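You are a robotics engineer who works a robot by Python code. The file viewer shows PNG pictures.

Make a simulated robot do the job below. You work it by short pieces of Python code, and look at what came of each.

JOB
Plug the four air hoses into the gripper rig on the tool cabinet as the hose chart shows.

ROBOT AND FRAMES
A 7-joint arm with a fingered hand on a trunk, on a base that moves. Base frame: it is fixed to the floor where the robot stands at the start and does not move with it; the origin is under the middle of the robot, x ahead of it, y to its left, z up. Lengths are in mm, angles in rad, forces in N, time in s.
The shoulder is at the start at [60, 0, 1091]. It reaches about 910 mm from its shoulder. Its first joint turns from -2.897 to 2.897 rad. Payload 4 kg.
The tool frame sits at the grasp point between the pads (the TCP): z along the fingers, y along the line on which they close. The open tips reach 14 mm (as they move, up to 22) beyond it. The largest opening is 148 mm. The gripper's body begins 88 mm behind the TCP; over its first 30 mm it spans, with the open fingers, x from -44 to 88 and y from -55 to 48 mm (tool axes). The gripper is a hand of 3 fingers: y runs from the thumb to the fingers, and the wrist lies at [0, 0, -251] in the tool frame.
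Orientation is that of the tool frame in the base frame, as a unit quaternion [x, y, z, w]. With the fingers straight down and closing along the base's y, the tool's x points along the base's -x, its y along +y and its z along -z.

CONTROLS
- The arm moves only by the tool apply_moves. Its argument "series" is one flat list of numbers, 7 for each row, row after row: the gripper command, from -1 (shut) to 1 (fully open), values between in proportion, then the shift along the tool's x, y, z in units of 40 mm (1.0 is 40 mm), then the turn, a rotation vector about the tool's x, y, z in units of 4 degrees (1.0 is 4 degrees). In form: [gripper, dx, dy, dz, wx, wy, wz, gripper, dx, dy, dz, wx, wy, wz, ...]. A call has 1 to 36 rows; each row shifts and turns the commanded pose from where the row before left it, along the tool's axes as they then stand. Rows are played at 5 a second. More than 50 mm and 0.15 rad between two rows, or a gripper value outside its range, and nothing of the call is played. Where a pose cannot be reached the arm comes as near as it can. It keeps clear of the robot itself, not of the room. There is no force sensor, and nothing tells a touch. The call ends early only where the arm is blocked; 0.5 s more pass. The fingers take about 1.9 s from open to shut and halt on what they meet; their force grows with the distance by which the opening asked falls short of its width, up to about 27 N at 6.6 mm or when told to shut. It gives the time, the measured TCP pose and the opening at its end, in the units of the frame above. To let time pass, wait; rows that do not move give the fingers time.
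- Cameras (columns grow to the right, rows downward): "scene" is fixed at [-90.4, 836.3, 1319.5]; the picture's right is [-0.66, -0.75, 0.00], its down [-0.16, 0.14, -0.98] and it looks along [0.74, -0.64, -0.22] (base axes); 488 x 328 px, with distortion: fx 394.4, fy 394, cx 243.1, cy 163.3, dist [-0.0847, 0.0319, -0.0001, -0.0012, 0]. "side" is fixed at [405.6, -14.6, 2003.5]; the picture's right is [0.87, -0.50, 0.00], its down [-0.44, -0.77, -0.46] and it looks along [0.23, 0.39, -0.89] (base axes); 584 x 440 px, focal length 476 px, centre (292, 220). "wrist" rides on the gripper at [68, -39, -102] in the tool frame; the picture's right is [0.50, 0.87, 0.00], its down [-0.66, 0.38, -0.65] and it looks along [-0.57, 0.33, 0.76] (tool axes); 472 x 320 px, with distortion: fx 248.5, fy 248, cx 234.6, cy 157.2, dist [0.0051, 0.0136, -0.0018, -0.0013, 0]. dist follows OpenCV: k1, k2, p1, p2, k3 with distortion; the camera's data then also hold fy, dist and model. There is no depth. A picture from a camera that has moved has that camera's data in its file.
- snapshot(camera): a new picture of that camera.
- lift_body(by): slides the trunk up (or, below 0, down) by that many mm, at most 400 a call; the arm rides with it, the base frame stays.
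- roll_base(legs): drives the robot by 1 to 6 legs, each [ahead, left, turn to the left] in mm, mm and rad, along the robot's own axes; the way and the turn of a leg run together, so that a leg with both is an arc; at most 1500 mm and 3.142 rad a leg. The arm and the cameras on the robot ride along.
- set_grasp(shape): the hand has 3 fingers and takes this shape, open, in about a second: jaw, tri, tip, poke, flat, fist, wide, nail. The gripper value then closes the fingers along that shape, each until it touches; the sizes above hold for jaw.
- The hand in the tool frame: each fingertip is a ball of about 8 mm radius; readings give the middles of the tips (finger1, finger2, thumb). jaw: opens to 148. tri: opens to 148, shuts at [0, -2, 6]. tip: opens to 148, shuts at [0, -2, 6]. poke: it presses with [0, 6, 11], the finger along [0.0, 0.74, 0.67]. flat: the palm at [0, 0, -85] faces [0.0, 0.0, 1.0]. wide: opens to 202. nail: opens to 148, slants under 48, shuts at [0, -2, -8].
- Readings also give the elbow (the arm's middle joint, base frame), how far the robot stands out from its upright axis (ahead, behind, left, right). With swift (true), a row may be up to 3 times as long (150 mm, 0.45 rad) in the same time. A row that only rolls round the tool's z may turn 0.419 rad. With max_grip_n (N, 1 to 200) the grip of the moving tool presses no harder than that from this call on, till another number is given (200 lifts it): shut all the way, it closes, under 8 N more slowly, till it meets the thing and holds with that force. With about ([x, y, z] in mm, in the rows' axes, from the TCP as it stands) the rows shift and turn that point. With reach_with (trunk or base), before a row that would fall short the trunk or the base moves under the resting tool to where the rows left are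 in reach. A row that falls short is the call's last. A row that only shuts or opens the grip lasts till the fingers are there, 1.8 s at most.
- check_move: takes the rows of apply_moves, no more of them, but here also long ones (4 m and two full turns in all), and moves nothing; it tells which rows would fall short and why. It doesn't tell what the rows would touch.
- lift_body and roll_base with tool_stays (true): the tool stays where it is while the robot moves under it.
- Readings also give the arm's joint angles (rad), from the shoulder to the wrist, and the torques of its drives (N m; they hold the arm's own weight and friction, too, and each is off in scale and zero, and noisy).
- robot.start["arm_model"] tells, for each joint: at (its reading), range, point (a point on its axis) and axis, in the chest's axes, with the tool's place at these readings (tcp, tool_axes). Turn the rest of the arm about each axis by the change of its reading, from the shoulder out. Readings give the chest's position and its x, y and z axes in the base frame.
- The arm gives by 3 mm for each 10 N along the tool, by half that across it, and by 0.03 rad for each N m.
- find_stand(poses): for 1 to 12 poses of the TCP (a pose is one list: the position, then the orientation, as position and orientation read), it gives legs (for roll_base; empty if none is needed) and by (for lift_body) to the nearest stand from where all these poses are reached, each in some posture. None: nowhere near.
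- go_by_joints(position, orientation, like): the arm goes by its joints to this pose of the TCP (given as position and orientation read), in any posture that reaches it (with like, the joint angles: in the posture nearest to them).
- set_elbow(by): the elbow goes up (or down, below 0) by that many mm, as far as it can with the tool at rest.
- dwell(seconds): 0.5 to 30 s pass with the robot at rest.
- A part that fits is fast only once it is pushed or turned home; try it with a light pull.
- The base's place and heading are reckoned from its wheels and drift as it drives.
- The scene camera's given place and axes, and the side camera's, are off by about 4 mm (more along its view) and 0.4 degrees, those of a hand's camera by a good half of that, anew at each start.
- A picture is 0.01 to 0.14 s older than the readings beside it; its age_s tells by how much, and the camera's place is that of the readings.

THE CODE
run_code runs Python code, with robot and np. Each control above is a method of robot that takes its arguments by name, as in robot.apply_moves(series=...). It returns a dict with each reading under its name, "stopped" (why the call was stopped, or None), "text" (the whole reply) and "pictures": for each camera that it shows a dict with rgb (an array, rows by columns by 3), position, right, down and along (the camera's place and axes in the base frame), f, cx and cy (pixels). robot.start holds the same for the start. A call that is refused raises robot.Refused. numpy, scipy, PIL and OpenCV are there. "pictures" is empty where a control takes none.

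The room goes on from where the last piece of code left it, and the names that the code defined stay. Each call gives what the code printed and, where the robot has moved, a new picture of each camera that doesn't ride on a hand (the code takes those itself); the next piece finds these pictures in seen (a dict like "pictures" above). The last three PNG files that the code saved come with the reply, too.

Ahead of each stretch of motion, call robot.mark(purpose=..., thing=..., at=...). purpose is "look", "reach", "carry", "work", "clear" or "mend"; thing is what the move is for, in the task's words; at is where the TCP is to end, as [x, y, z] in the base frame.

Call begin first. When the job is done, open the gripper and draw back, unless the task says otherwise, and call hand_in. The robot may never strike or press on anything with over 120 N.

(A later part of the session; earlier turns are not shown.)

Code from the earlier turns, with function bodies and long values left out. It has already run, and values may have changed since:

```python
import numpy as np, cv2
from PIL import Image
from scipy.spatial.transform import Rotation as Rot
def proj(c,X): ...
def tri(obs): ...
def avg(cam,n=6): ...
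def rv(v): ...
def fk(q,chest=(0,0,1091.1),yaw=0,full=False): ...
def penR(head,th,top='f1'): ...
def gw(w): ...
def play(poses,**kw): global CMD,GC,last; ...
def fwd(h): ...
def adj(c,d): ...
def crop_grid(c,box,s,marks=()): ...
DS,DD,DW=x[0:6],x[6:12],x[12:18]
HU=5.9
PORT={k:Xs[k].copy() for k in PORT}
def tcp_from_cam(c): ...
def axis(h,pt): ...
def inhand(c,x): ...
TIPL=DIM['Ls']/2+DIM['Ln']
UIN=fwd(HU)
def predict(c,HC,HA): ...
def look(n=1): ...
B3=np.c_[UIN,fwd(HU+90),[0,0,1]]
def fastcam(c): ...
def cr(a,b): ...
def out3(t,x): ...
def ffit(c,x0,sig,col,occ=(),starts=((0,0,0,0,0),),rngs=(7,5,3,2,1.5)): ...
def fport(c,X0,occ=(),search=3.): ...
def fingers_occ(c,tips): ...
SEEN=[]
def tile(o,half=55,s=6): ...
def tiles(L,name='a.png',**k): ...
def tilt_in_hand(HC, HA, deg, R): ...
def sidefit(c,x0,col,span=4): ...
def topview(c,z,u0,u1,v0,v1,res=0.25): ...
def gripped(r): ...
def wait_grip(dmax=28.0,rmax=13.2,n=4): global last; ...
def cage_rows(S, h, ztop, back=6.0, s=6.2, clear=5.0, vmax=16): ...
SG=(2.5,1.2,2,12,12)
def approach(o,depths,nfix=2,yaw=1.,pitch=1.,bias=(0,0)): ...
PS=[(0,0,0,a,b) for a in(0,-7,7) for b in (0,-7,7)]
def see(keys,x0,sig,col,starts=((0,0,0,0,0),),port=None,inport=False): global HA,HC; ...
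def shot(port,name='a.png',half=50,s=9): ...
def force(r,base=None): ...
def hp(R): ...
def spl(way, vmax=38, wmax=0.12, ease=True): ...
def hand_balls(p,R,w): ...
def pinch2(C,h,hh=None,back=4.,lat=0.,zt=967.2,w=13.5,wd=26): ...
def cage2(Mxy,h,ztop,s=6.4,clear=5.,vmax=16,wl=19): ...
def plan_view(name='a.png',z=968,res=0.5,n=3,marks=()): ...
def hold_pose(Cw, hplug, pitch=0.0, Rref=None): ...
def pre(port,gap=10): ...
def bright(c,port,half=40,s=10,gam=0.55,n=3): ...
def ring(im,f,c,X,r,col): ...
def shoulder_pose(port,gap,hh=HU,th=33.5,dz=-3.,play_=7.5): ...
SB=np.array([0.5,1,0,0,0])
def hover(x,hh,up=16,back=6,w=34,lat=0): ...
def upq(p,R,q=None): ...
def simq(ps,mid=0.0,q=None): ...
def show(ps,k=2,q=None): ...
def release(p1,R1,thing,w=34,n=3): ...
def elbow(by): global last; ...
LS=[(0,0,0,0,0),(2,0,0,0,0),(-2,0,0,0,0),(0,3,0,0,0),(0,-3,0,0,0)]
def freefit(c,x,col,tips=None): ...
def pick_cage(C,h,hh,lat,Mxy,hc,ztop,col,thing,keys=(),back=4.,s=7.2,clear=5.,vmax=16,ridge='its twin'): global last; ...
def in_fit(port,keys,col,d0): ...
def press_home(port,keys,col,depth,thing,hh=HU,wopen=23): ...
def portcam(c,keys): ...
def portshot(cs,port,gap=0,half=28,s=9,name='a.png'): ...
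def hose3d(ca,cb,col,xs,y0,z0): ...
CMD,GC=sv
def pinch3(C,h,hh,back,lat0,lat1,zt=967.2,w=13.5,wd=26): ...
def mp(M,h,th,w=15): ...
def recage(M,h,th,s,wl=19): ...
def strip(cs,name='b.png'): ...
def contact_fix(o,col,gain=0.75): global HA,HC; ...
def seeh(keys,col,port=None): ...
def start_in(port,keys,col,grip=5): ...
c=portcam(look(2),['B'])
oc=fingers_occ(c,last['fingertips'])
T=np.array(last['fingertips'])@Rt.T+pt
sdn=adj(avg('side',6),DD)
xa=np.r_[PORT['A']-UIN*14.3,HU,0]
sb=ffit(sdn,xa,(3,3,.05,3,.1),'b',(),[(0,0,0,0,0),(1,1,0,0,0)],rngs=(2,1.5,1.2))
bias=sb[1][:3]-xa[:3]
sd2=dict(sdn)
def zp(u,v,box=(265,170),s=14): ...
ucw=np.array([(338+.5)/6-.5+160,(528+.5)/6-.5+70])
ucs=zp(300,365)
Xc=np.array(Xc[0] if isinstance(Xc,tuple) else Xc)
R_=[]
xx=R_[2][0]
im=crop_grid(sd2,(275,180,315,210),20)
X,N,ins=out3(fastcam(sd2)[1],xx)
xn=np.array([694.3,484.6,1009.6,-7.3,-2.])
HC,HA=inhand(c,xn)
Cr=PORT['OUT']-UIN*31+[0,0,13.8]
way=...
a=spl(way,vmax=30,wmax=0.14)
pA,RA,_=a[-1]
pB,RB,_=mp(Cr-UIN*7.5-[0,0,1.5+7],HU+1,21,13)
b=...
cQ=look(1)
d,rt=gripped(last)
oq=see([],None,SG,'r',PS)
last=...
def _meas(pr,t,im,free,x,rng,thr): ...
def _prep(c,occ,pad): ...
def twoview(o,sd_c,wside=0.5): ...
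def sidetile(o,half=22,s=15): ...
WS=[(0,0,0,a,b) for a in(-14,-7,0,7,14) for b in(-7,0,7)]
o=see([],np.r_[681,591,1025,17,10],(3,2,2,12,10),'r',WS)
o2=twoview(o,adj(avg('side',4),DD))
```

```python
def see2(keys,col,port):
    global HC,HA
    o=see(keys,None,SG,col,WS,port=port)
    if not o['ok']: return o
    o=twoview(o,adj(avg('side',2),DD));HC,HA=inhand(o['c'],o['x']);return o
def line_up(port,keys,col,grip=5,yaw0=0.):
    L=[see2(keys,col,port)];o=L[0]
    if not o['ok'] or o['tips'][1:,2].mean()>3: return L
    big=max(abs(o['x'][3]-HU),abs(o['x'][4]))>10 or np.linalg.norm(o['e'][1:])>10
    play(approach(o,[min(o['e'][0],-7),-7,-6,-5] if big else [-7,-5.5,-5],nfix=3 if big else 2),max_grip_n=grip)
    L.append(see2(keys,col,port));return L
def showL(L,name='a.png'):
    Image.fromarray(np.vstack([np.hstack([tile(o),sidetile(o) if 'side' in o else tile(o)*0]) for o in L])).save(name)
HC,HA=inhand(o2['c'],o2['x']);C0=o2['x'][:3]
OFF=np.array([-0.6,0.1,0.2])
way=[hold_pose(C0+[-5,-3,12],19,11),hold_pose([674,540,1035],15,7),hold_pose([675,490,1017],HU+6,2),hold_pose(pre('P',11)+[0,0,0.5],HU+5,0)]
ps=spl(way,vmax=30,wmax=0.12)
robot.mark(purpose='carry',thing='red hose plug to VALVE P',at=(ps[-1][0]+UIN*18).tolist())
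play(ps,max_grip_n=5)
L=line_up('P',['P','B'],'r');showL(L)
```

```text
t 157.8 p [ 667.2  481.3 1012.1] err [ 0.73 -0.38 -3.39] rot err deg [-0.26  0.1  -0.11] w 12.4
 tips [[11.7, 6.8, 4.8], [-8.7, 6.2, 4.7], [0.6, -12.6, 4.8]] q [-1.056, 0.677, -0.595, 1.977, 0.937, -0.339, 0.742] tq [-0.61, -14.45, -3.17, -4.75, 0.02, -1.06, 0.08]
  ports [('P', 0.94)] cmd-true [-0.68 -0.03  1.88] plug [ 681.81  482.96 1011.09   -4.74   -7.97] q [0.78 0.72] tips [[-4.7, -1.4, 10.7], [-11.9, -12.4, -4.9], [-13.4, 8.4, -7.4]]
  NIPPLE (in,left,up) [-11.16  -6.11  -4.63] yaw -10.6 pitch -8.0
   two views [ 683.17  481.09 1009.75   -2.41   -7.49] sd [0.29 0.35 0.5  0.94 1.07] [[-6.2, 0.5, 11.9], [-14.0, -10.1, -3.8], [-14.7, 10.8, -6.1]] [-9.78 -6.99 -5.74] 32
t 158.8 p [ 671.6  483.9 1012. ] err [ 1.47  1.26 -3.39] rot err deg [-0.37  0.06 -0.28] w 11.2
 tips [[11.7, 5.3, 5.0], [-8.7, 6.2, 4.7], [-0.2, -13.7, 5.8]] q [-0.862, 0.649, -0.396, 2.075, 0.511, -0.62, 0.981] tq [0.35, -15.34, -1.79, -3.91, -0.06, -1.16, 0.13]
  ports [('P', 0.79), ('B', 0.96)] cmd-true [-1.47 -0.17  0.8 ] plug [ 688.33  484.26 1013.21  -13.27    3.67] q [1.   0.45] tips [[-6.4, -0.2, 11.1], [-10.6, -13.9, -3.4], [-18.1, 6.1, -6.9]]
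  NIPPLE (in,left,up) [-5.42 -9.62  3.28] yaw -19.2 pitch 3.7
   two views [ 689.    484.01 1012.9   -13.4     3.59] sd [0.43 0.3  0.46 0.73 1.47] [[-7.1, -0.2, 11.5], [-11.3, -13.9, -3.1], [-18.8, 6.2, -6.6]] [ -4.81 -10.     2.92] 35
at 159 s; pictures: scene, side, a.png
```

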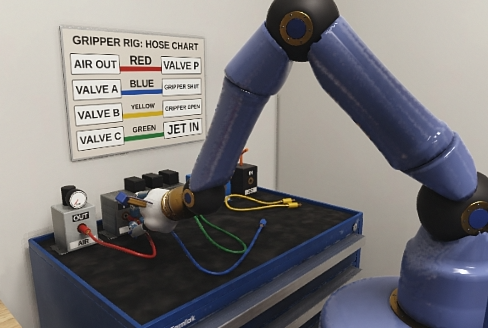

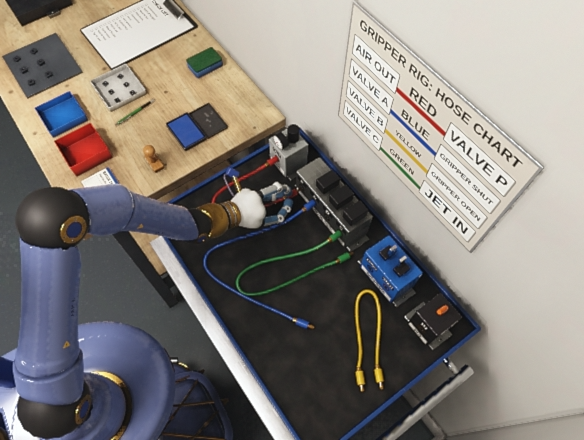

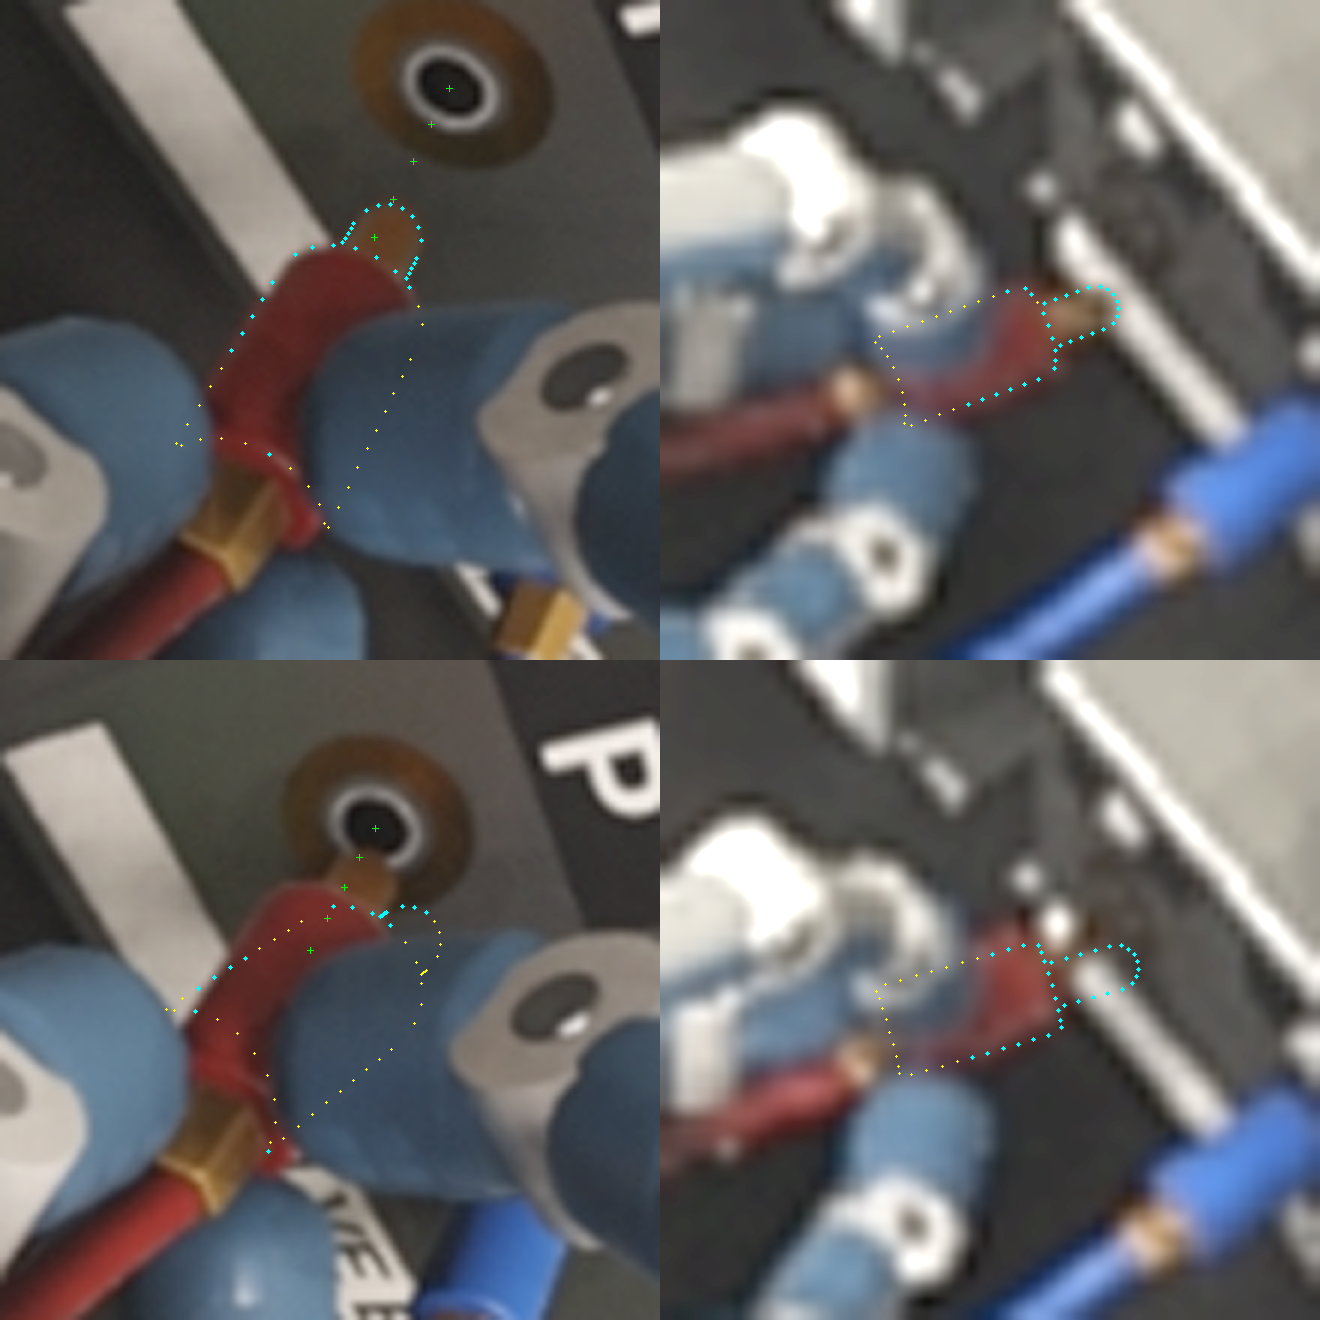

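```python
def fit_edges(c,x0,col,sig=(2.5,1.5,1.5,7,7),starts=None):
    oc=fingers_occ(c,c['r']['fingertips']);best=None
    for st in starts or [(0,0,0,0,0),(0,0,0,-5,0),(0,0,0,5,0),(0,0,0,0,-5),(0,0,0,0,5),(2,0,0,0,0),(-2,0,0,0,0)]:
        s=ffit(c,x0,sig,col,oc[0]+oc[2],[st],rngs=(3.5,2.5,2,1.5));v=s[3][1]+0.3*s[3][0]-0.01*(((s[1]-x0)/sig)**2).sum()
        if best is None or v>best[0]: best=(v,s)
    return best[1]
def see3(keys,col,port,x0=None):
    global HC,HA
    c=portcam(look(1),keys)
    if x0 is None: x0=predict(c,HC,HA)
    sc,x,sd,qual,dr=fit_edges(c,x0,col)
    o=dict(c=c,x=x,sd=sd,qual=qual,dr=dr,port=port,ok=qual[0]>0.6 and qual[1]>0.58);print('  wrist',x,np.round(qual,2),(x[:3]+axis(x[3],x[4])*TIPL-PORT[port])@B3)
    o=twoview(o,adj(avg('side',2),DD))
    if o['ok']: HC,HA=inhand(c,o['x'])
    SEEN.append(o);return o
o=see3(['B'],'r','P',np.r_[pre('P',5),HU,0]);L=[o]
if o['ok'] and np.linalg.norm(o['e'][1:])<4.5 and abs(o['x'][3]-HU)<9 and abs(o['x'][4])<9:
    play(approach(o,[max(o['e'][0],-3),-1.5,0.5,3,6,9],nfix=1 if np.linalg.norm(o['e'][1:])<2 else 2,yaw=0.6,pitch=0.6,bias=(0.3,0.3)),max_grip_n=6)
    L.append(see3(['B'],'r','P',np.r_[pre('P',-6),HU,0]))
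showL(L)
```

```text
B [ 0.03 -0.31 -0.37] 0.96 1.0
  wrist [ 687.72  483.66 1011.71    4.65    1.24] [0.5  0.76] [-4.47 -1.44  0.57]
   two views [ 687.35  483.85 1012.      4.77    1.1 ] sd [0.36 0.23 0.32 0.69 0.7 ] [[-5.6, 2.2, 11.9], [-13.2, -9.8, -2.7], [-14.0, 11.5, -6.7]] [-4.82 -1.15  0.79] 33
at 159 s; pictures: a.png
```

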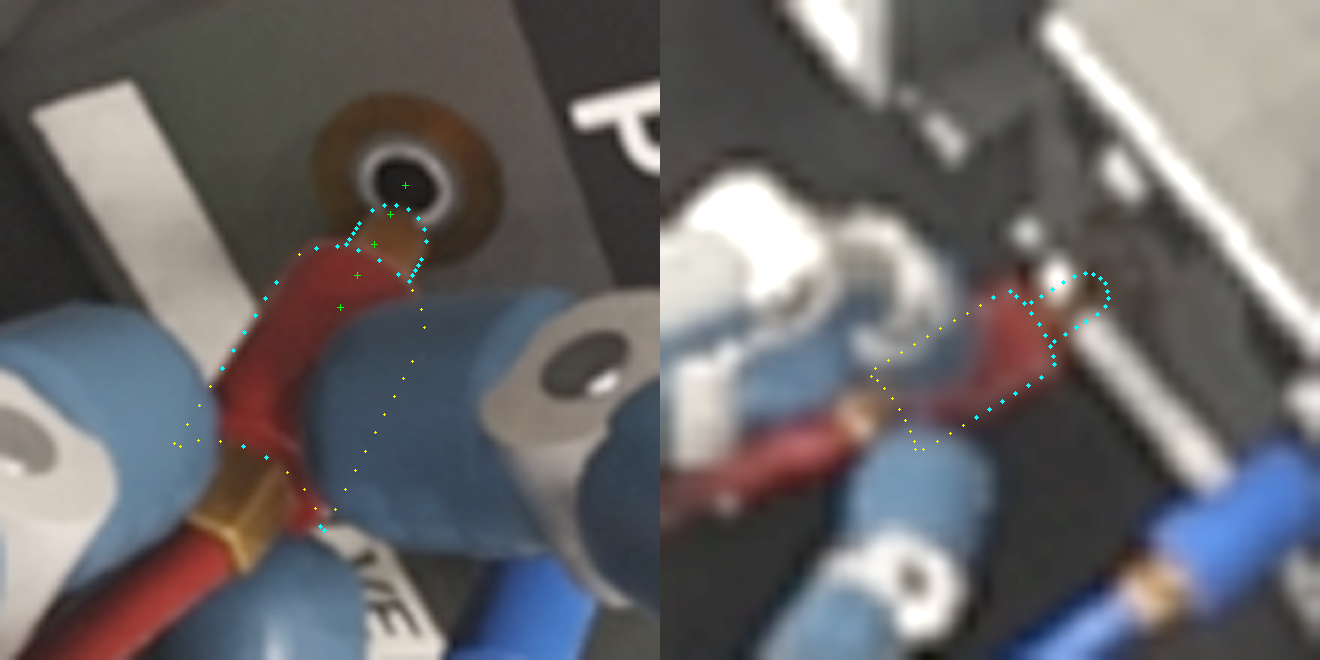

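```python
def see3(keys,col,port,x0=None):
    global HC,HA
    c=portcam(look(1),keys)
    if x0 is None: x0=predict(c,HC,HA)
    sc,x,sd,qual,dr=fit_edges(c,x0,col)
    o=dict(c=c,x=x,sd=sd,qual=qual,dr=dr,port=port,ok=qual[0]>0.35 and qual[1]>0.6);print('  wrist',x,np.round(qual,2),(x[:3]+axis(x[3],x[4])*TIPL-PORT[port])@B3)
    o=twoview(o,adj(avg('side',2),DD))
    if o['ok']: HC,HA=inhand(c,o['x'])
    SEEN.append(o);return o
o=see3(['B'],'r','P',o['x']);L=[o]
if o['ok'] and np.linalg.norm(o['e'][1:])<4.5:
    play(approach(o,[max(o['e'][0],-3.5),-1.5,0.5,3,6,9],nfix=1,yaw=0.6,pitch=0.6,bias=(0.4,0.2)),max_grip_n=6)
    L.append(see3(['B'],'r','P',np.r_[pre('P',-6),HU,0]))
showL(L);portshot([L[-1]['c']],'P',8,half=36,name='b.png')
```

```text
B [ 0.03 -0.31 -0.37] 0.96 1.0
  wrist [ 687.75  483.6  1011.62    4.52    1.29] [0.5 0.8] [-4.44 -1.56  0.49]
   two views [ 687.38  483.8  1011.94    4.64    1.11] sd [0.35 0.23 0.32 0.68 0.69] [[-5.6, 2.3, 12.0], [-13.2, -9.8, -2.6], [-14.0, 11.5, -6.6]] [-4.79 -1.27  0.72] 33
t 160.3 p [ 682.9  484.6 1013.6] err [-0.85 -0.53 -1.78] rot err deg [-0.15  0.29 -0.21] w 11.8
 tips [[10.8, 6.0, 3.7], [-8.9, 5.5, 4.8], [-0.2, -11.6, 5.6]] q [-0.831, 0.658, -0.386, 2.03, 0.478, -0.571, 0.984] tq [0.23, -15.21, -2.33, -5.69, -0.07, -1.5, 0.12]
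    B [ 0.03 -0.25 -0.37] 0.93 1.0
  wrist [ 699.9   487.2  1012.72   -2.4    -7.23] [0.6  0.74] [ 7.51 -2.62 -2.64]
   two views [ 699.67  487.32 1012.91   -2.24   -7.07] sd [0.33 0.25 0.37 0.75 0.91] [[-8.7, -1.2, 10.3], [-11.7, -12.3, -5.7], [-14.3, 6.5, -8.3]] [ 7.3  -2.4  -2.36] 29
at 160 s; pictures: scene, side, a.png, b.png
```

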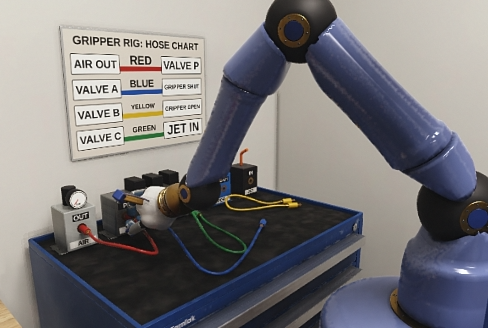

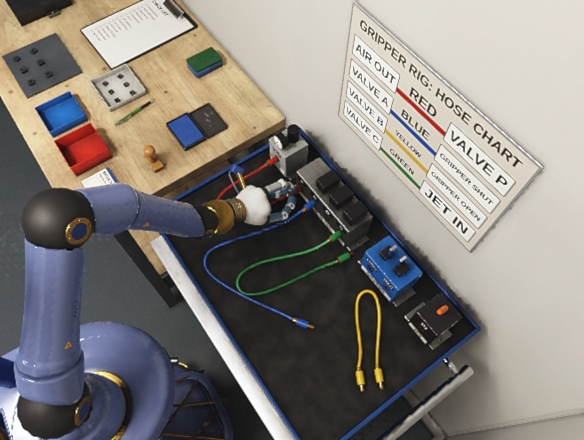

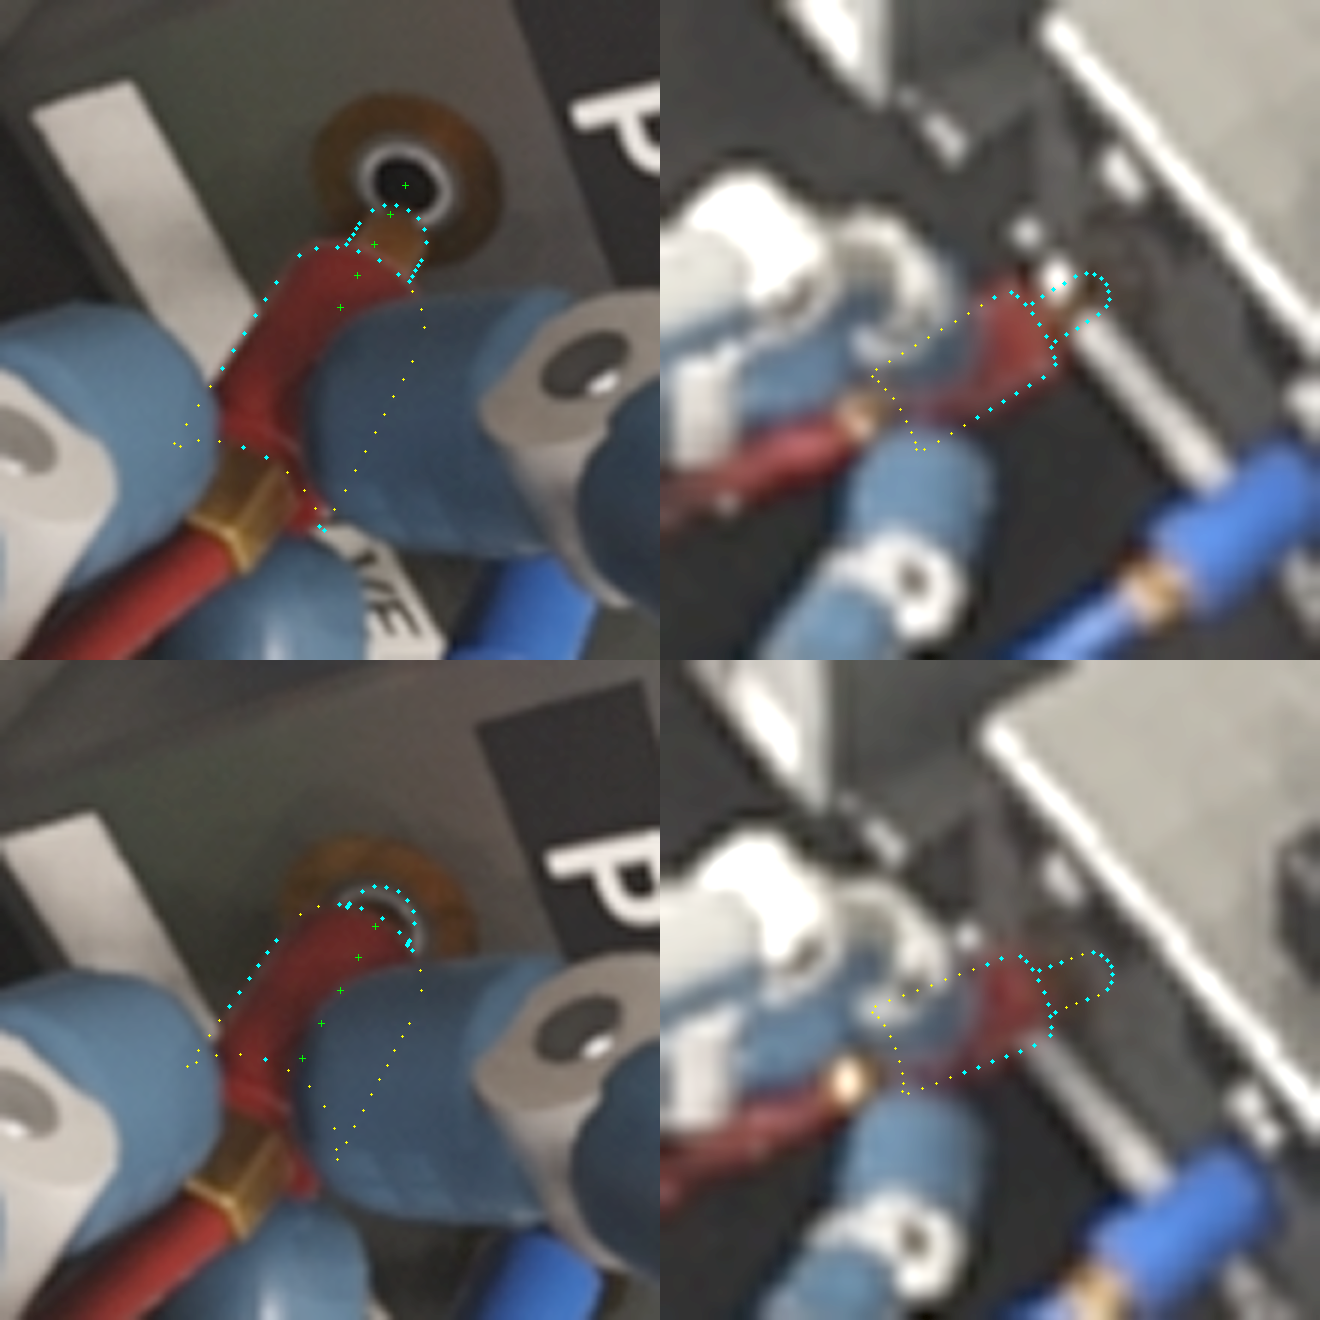

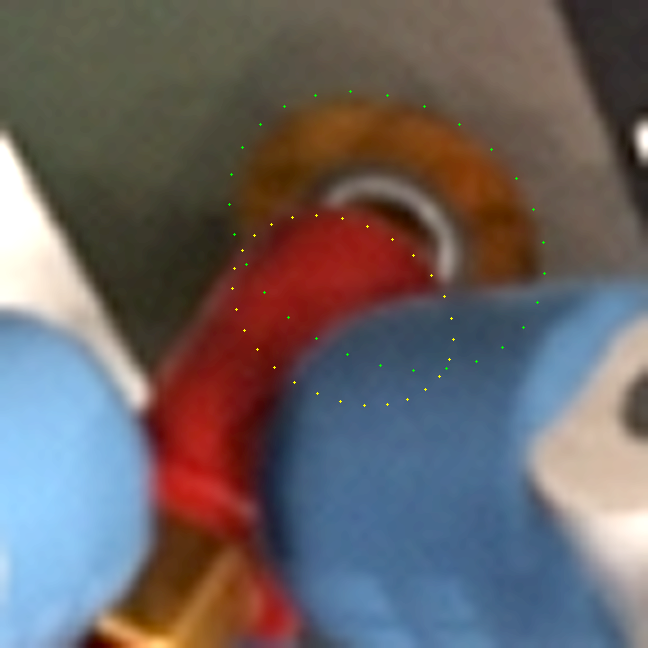

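```python
p0,R0=CMD
robot.mark(purpose='work',thing='press the red plug home in VALVE P',at=(p0+UIN*14).tolist())
play([(p0+B3@[d,-0.8*s,0.6*s],R0,-1) for d,s in((1,1),(4,1),(7.5,1),(11,1),(14,1))],max_grip_n=10)
c1=portcam(look(3),['B']);portshot([c1],'P',0,half=36)
```

```text
t 161.8 p [ 692.7  485.4 1015.1] err [-5.06 -0.38 -0.88] rot err deg [-0.14  0.49 -0.1 ] w 11.9
 tips [[10.2, 5.8, 2.6], [-10.0, 4.9, 4.2], [-0.2, -11.6, 5.6]] q [-0.813, 0.672, -0.384, 1.993, 0.471, -0.545, 0.981] tq [1.48, -17.62, -4.26, -10.16, -0.19, -2.99, 0.09]
    B [ 0.07 -0.69  0.19] 0.94 1.0
at 162 s; pictures: scene, side, a.png
```

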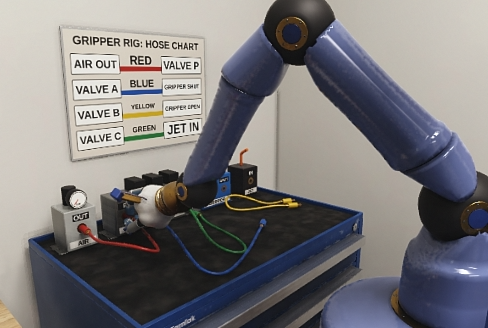

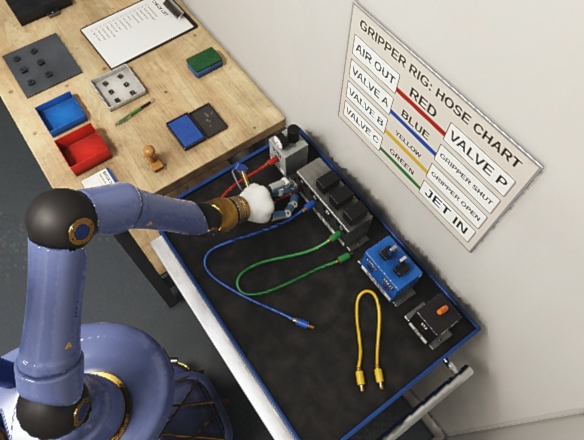

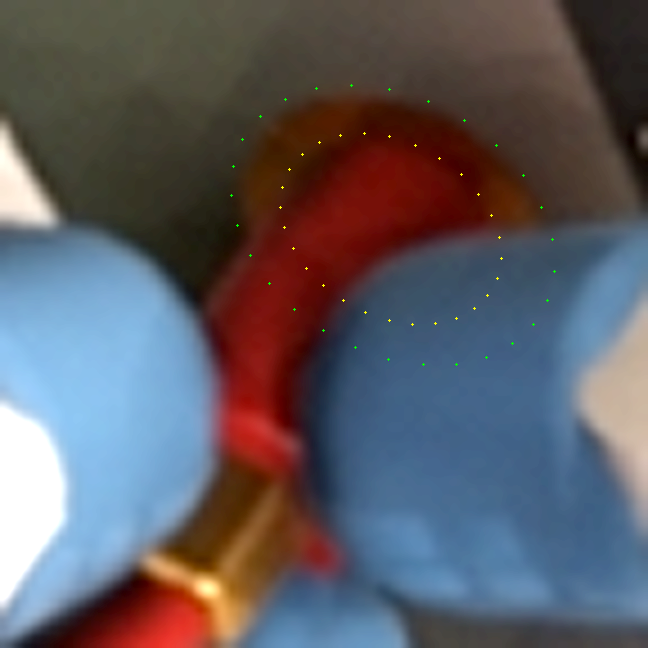

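```python
p0,R0=CMD
robot.mark(purpose='work',thing='light pull on the red plug in VALVE P',at=(p0-UIN*12).tolist())
play([(p0+UIN*d,R0,-1) for d in (2,2,-4,-9,-12)],max_grip_n=12)
c2=portcam(look(3),['B']);portshot([c1,c2],'P',0,half=36)
sdn=plan_view('b.png')
xy1=sidefit(sdn,np.r_[643.5,35.7,970.4,-112.6,0],'y',span=2);xy2=sidefit(sdn,np.r_[606.5,51.3,970.4,-114.6,0],'y',span=2);print(xy1[1],xy1[3],xy2[1],xy2[3],force(last))
```

```text
t 163.3 p [ 689.8  486.1 1015.2] err [ 3.98  1.56 -0.78] rot err deg [-0.21  0.17 -0.25] w 10.2
 tips [[10.2, 6.2, 3.4], [-9.1, 5.8, 5.9], [0.5, -11.8, 6.2]] q [-0.82, 0.663, -0.382, 2.012, 0.478, -0.562, 0.979] tq [-1.53, -15.48, -0.97, -4.35, -0.09, -0.97, 0.07]
    B [-0.12  1.11  0.12] 0.95 1.0
[ 642.62   35.24  970.4  -112.93   -0.04] (np.float64(0.9473684210526315), np.float64(0.8738176161616327)) [ 605.86   50.6   970.4  -114.12   -0.04] (np.float64(0.9473684210526315), np.float64(0.8051085816597934)) [ 0.16 -0.09 -0.18 -0.33 -0.   -0.11 -0.  ]
at 163 s; pictures: scene, side, a.png, b.png
```

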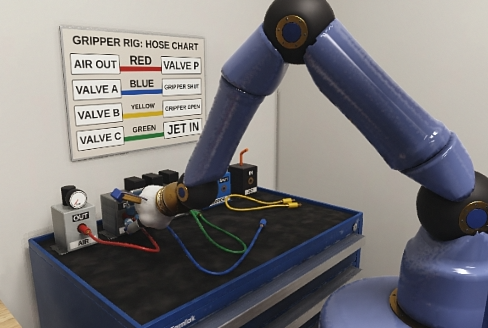

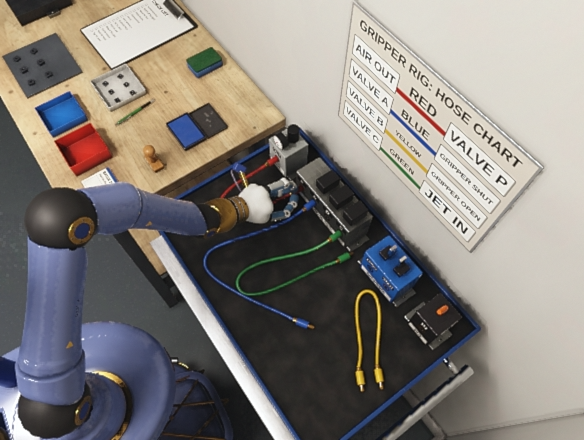

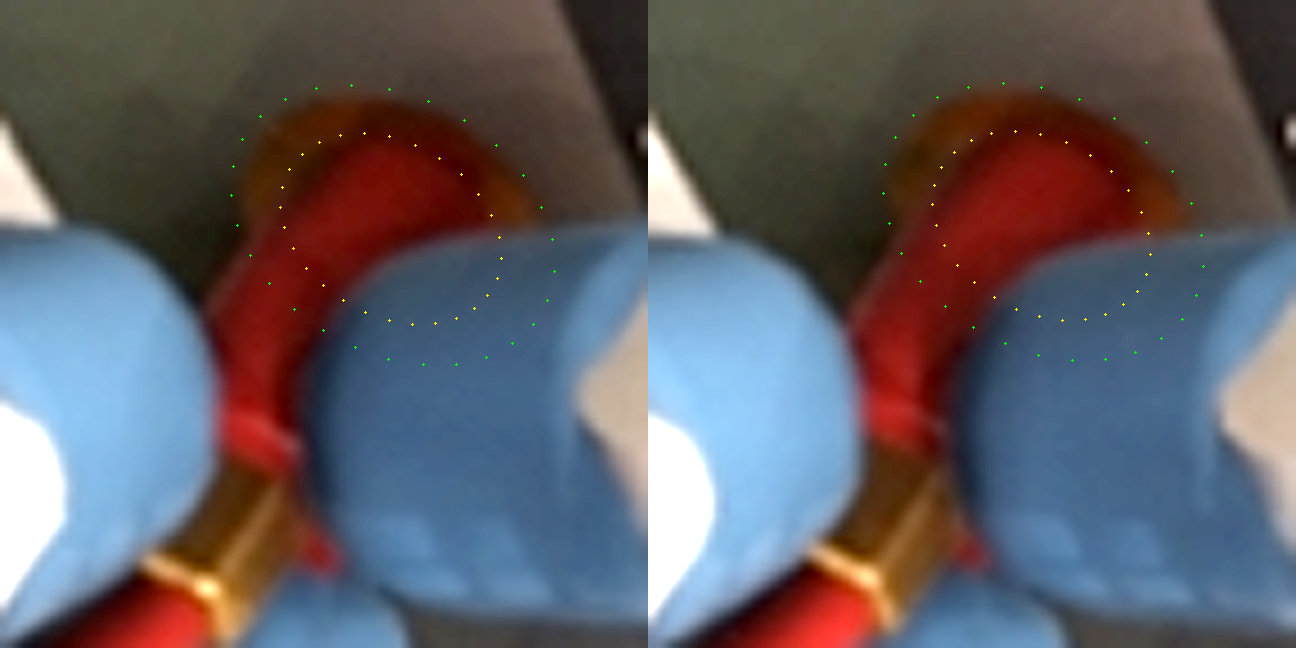

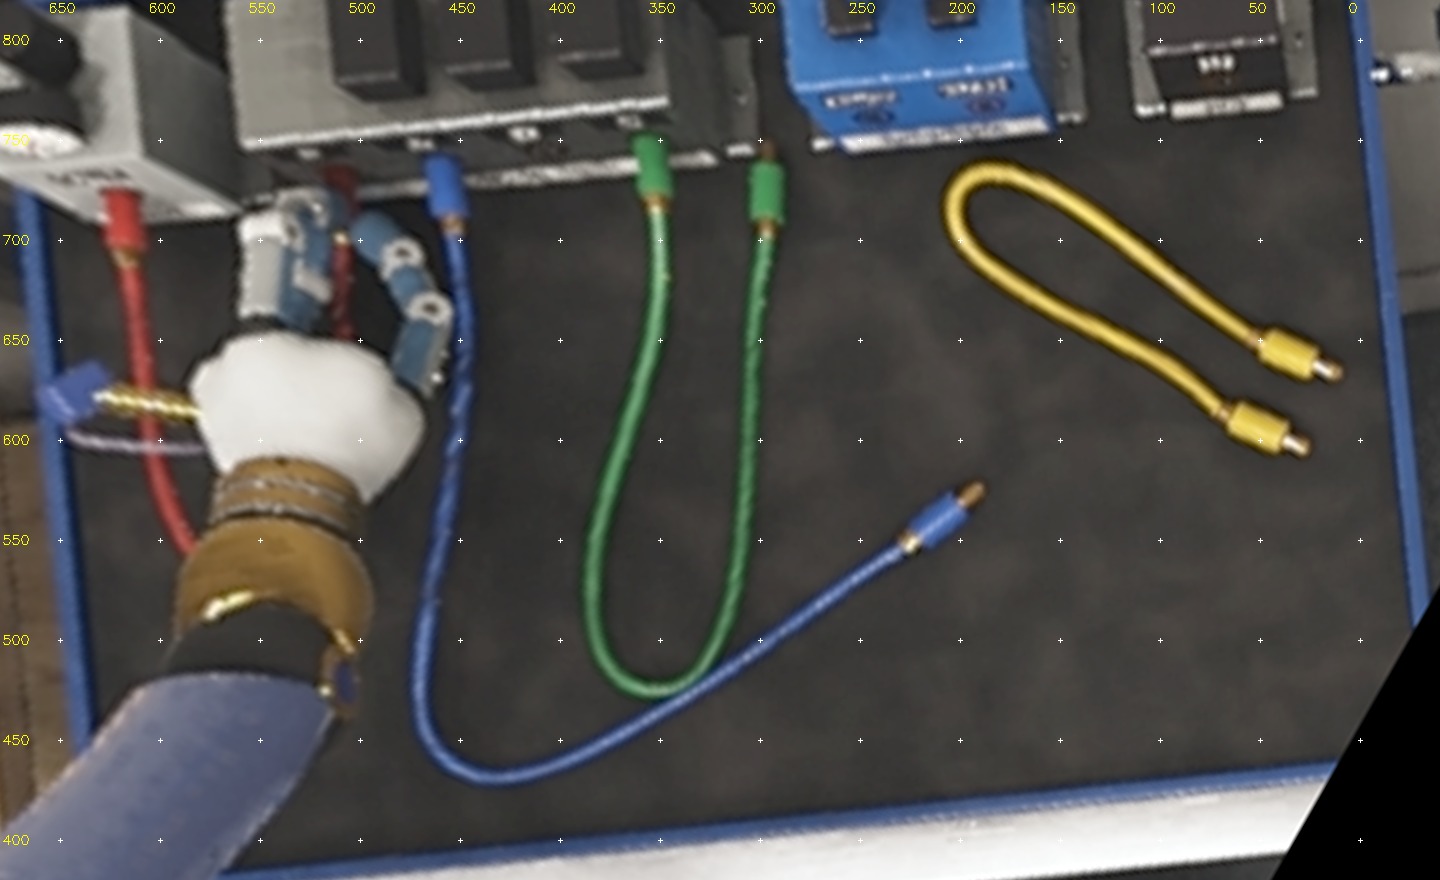

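```python
xy1=xy1[1]-SB;xy2=xy2[1]-SB
OFF=np.array([0.3,0.8,0.])
hv=hover(xy2,xy2[3]+11,up=17,back=7,w=32,lat=-1.5)
p0,R0=CMD;print(hp(R0));p1=p0-UIN*20+[0,0,30];R1=penR(4,23)
sv=(CMD,GC);CMD=[p1,R1];GC=gw(32)
way=[(np.array([650,330,1072.]),penR(-30,22),gw(32)),(np.array([622,150,1068.]),penR(-78,28),gw(32)),(hv[0]+[2,8,35],penR(xy2[3]+14,33),gw(32)),hv]
ps=spl(way,vmax=42,wmax=0.14)
CMD,GC=sv
q1=simq([(p1,R1,0)])[0][:7];print(q1);show(ps,2,q=q1);qu=upq(p1,R1);print(qu,fk(qu,last['chest position'],0,True)[2][3]);show(ps,2,q=qu)
```

```text
(np.float64(6.00300835439503), np.float64(26.065840204557954))
[-0.9   0.57 -0.41  2.11  0.58 -0.63  0.97]
16 rows
[[ 664.66  466.71 1050.27    0.81   22.71   -0.92    0.56   -0.44    2.12    0.65   -0.63    0.94    0.    241.2   419.88 1406.05]
 [ 658.19  400.06 1065.45  -13.59   22.09   -1.      0.55   -0.57    2.14    1.     -0.63    0.77    0.    227.21  424.   1410.5 ]
 [ 650.2   331.66 1072.    -29.6    22.     -1.03    0.58   -0.65    2.1     1.38   -0.66    0.56    0.    228.39  431.29 1405.52]
 [ 641.39  269.49 1071.55  -45.57   23.04   -0.96    0.62   -0.67    2.01    1.74   -0.73    0.35    0.    246.23  431.49 1396.18]
 [ 631.98  211.29 1070.35  -61.44   25.22   -0.83    0.66   -0.64    1.88    2.02   -0.84    0.17    0.    274.33  419.44 1386.26]
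 [ 622.46  152.96 1068.16  -77.23   27.87   -0.66    0.72   -0.61    1.73    2.25   -0.97    0.04    0.    308.53  398.24 1372.05]
 [ 613.09   90.57 1054.32  -92.94   30.93   -0.47    0.82   -0.58    1.54    2.44   -1.09   -0.05    0.    349.58  366.15 1346.95]
 [ 606.89   56.18 1011.72 -102.85   34.56   -0.33    0.93   -0.55    1.41    2.57   -1.14   -0.05    0.    381.97  338.74 1315.02]
 [ 606.7    55.49 1001.27 -103.12   35.     -0.32    0.95   -0.54    1.4     2.57   -1.13   -0.04    0.    385.21  337.73 1310.18]]
[-0.55  0.53 -0.01  2.11  0.67 -0.74  0.72] [ 275.47  370.1  1410.33]
16 rows
[[ 664.66  466.71 1050.27    0.81   22.71   -0.56    0.52   -0.02    2.12    0.73   -0.76    0.7     0.    271.45  369.27 1413.18]
 [ 658.19  400.06 1065.45  -13.59   22.09   -0.59    0.48   -0.08    2.14    1.02   -0.82    0.59    0.    259.53  366.78 1421.12]
 [ 650.2   331.66 1072.    -29.6    22.     -0.59    0.48   -0.13    2.1     1.31   -0.9     0.48    0.    261.52  366.2  1420.2 ]
 [ 641.39  269.49 1071.55  -45.57   23.04   -0.55    0.52   -0.16    2.01    1.57   -0.98    0.38    0.    275.01  364.51 1412.74]
 [ 631.98  211.29 1070.35  -61.44   25.22   -0.48    0.58   -0.18    1.88    1.81   -1.06    0.26    0.    294.7   356.53 1402.19]
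 [ 622.46  152.96 1068.16  -77.23   27.87   -0.37    0.64   -0.2     1.73    2.02   -1.14    0.16    0.    319.84  340.65 1387.26]
 [ 613.09   90.57 1054.32  -92.94   30.93   -0.23    0.75   -0.22    1.54    2.19   -1.23    0.09    0.    352.36  314.5  1361.96]
 [ 606.89   56.18 1011.72 -102.85   34.56   -0.13    0.87   -0.22    1.41    2.31   -1.25    0.09    0.    380.98  291.43 1329.63]
 [ 606.7    55.49 1001.27 -103.12   35.     -0.12    0.89   -0.22    1.4     2.32   -1.24    0.1     0.    384.29  290.39 1324.83]]
at 163 s; pictures: none, as the robot has not moved
```

```python
release(p1,R1,'red hose plug in VALVE P',w=32)
cA=look(3)
robot.mark(purpose='reach',thing='yellow hose, first plug',at=hv[0].tolist())
play(spl(way,vmax=42,wmax=0.14))
oy2=see([],xy2,(2,2,.3,6,1),'y',LS);oy1=see([],xy1,(2,2,.3,6,1),'y',LS);freefit(oy2['c'],oy2['x'],'y');freefit(oy1['c'],oy1['x'],'y')
tiles([oy2,oy1],'a.png')
Image.fromarray(np.hstack([cA['rgb'],oy2['c']['rgb']])).resize((1416,480),Image.LANCZOS).save('b.png')
```

```text
t 164.6 p [ 667.7  482.3 1045.4] err [ 1.77 -0.19 -0.58] rot err deg [-0.08  0.18 -0.35] w 31.5
 tips [[20.5, 12.1, 5.9], [-21.6, 11.8, 5.9], [-0.1, -24.2, 6.5]] q [-0.918, 0.585, -0.436, 2.1, 0.583, -0.62, 0.979] tq [-0.69, -13.49, -2.09, -4.38, -0.05, -1.01, 0.07]
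t 168.2 p [ 605.4   55.5 1002.9] err [-1.3   0.01  1.63] rot err deg [-0.35  0.02 -0.05] w 31.6
 tips [[20.5, 12.1, 5.9], [-21.6, 11.8, 5.9], [-0.1, -24.2, 6.5]] q [-0.283, 0.929, -0.473, 1.412, 2.506, -1.152, 0.005] tq [-0.23, -18.49, -2.99, -5.03, -0.69, -0.46, 0.05]
  ports [] cmd-true [ 1.34  0.4  -1.45] plug [ 609.18   54.08  970.21 -113.04   -2.35] q [0.82 0.75] tips [[16.7, -1.0, 49.5], [1.0, -25.0, 18.7], [-5.3, 16.4, 18.6]]
  ports [] cmd-true [ 1.34  0.4  -1.45] plug [ 645.79   38.37  970.23 -112.88   -2.36] q [0.89 0.9 ] tips [[16.5, -40.9, 49.4], [0.7, -64.9, 18.6], [-5.5, -23.4, 18.6]]
  free fit [ 604.78   51.2   964.21 -111.86   -0.85] sd [1.31 0.82 1.8  0.68 0.86] q [0.82 0.78]
  free fit [ 645.55   37.94  969.5  -112.86   -2.02] sd [0.25 0.44 0.74 0.21 0.49] q [0.89 0.9 ]
at 168 s; pictures: scene, side, a.png, b.png
```

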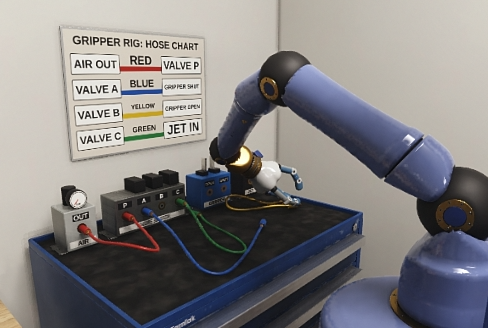

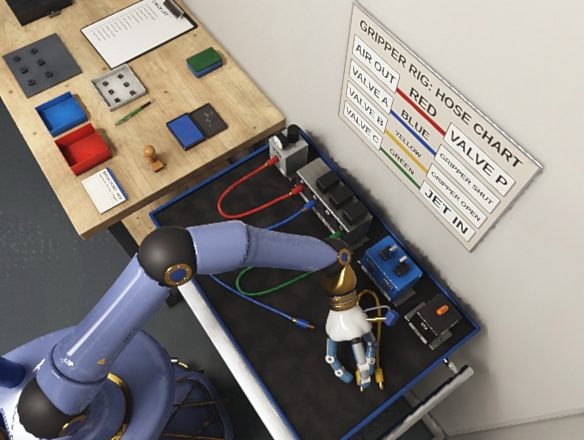

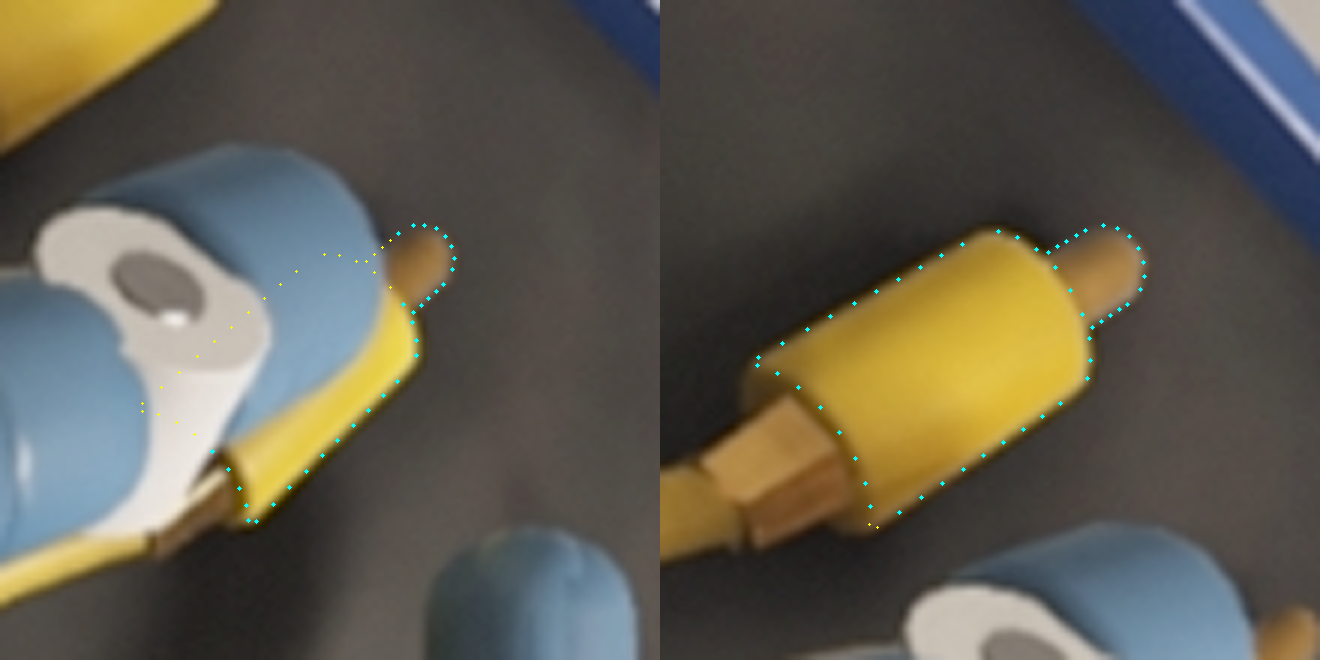

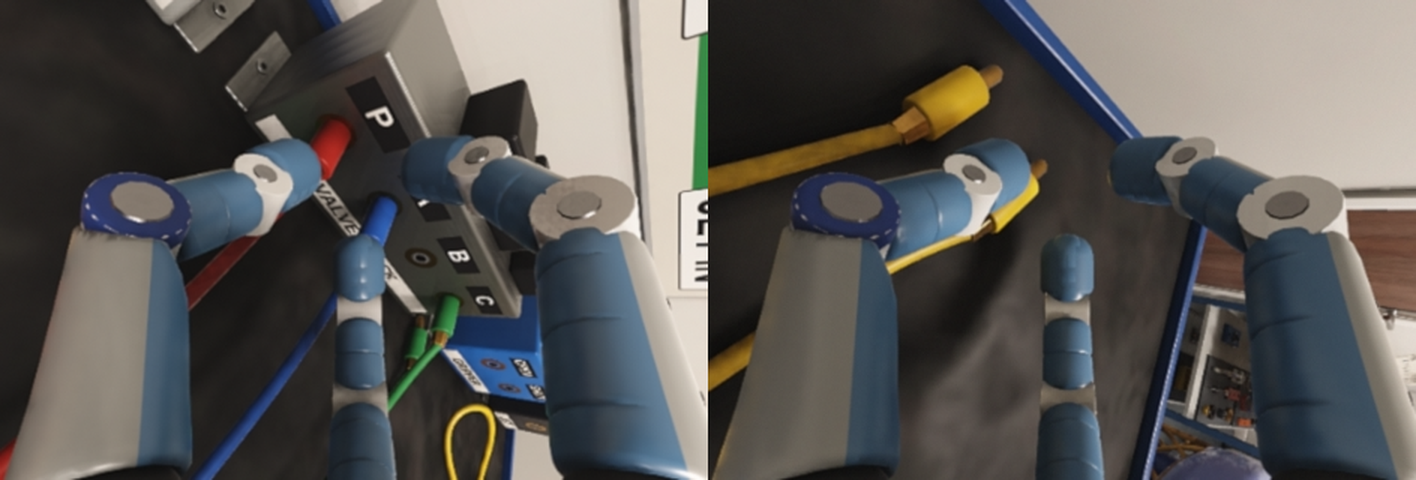

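```python
OFF=np.array([1.3,0.4,-1.5])
o=pick_cage(np.array([609.1,54.0,970.4]),-113.3,-102.5,-1.3,np.array([646.9,41.1]),-110,977.8,'y','yellow hose, first plug',back=4.5,s=7.4)
if o is not None:
    o=see([],o['x'],(3,2,2,12,10),'y',WS);contact_fix(o,'y');tiles([o],'a.png')
```

```text
t 170.1 p [610.2  59.2 977. ] err [-0.83 -0.03  1.1 ] rot err deg [-0.25 -0.01 -0.02] w 21.1
 tips [[10.5, 6.7, 2.8], [-12.8, 8.8, 4.8], [0.2, -14.4, 3.7]] q [-0.278, 0.981, -0.454, 1.393, 2.505, -1.133, 0.035] tq [-0.74, -16.43, -1.56, -3.25, 0.32, -0.34, 0.04]
pinched True (np.float64(26.616724065895113), np.float64(12.443266739736606))
t 171.8 p [646.2  41.  993.7] err [-2.16 -0.94 -0.39] rot err deg [ 0.13  0.26 -0.46] w 19.4
 tips [[12.8, 7.2, 3.8], [-14.0, 8.1, 5.1], [-0.2, -16.2, 5.2]] q [-0.099, 1.122, -0.319, 0.97, 2.508, -1.421, -0.047] tq [-0.77, -20.79, -2.39, -5.41, -0.8, -0.42, 0.12]
t 173.6 p [647.1  42.1 987.3] err [-1.36 -0.11  1.62] rot err deg [-0.1   0.22 -0.3 ] w 16.5
 tips [[10.0, 6.8, 4.5], [-8.2, 9.3, 4.0], [-0.1, -16.7, 4.5]] q [-0.099, 1.136, -0.318, 0.967, 2.508, -1.415, -0.038] tq [-0.32, -19.15, -1.52, -4.54, -0.36, -0.07, 0.14]
[[8.7, 5.0, 5.3], [-7.8, 8.6, 4.4], [-0.1, -16.7, 4.5]] 16.0
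  ports [] cmd-true [ 1.81  0.14 -1.65] plug [ 646.52   37.58  983.33 -119.17   -7.33] q [0.83 0.38] tips [[4.8, -0.5, 9.9], [0.0, -13.0, -0.5], [-6.5, 12.0, -6.4]]
  ports [] cmd-true [ 1.81  0.14 -1.65] plug [ 647.71   36.31  982.48 -107.45   -9.96] q [0.8 0.8] tips [[3.1, -3.2, 10.7], [-3.6, -14.2, -0.3], [-4.7, 11.7, -5.6]]
   ray shift 1.7 -> [ 646.58   35.65  981.34 -106.92   -9.51] [0.8  0.79] [[2.0, -2.4, 11.7], [-4.8, -13.3, 0.7], [-5.7, 12.6, -4.6]] None
at 174 s; pictures: scene, side, b.png, a.png
```

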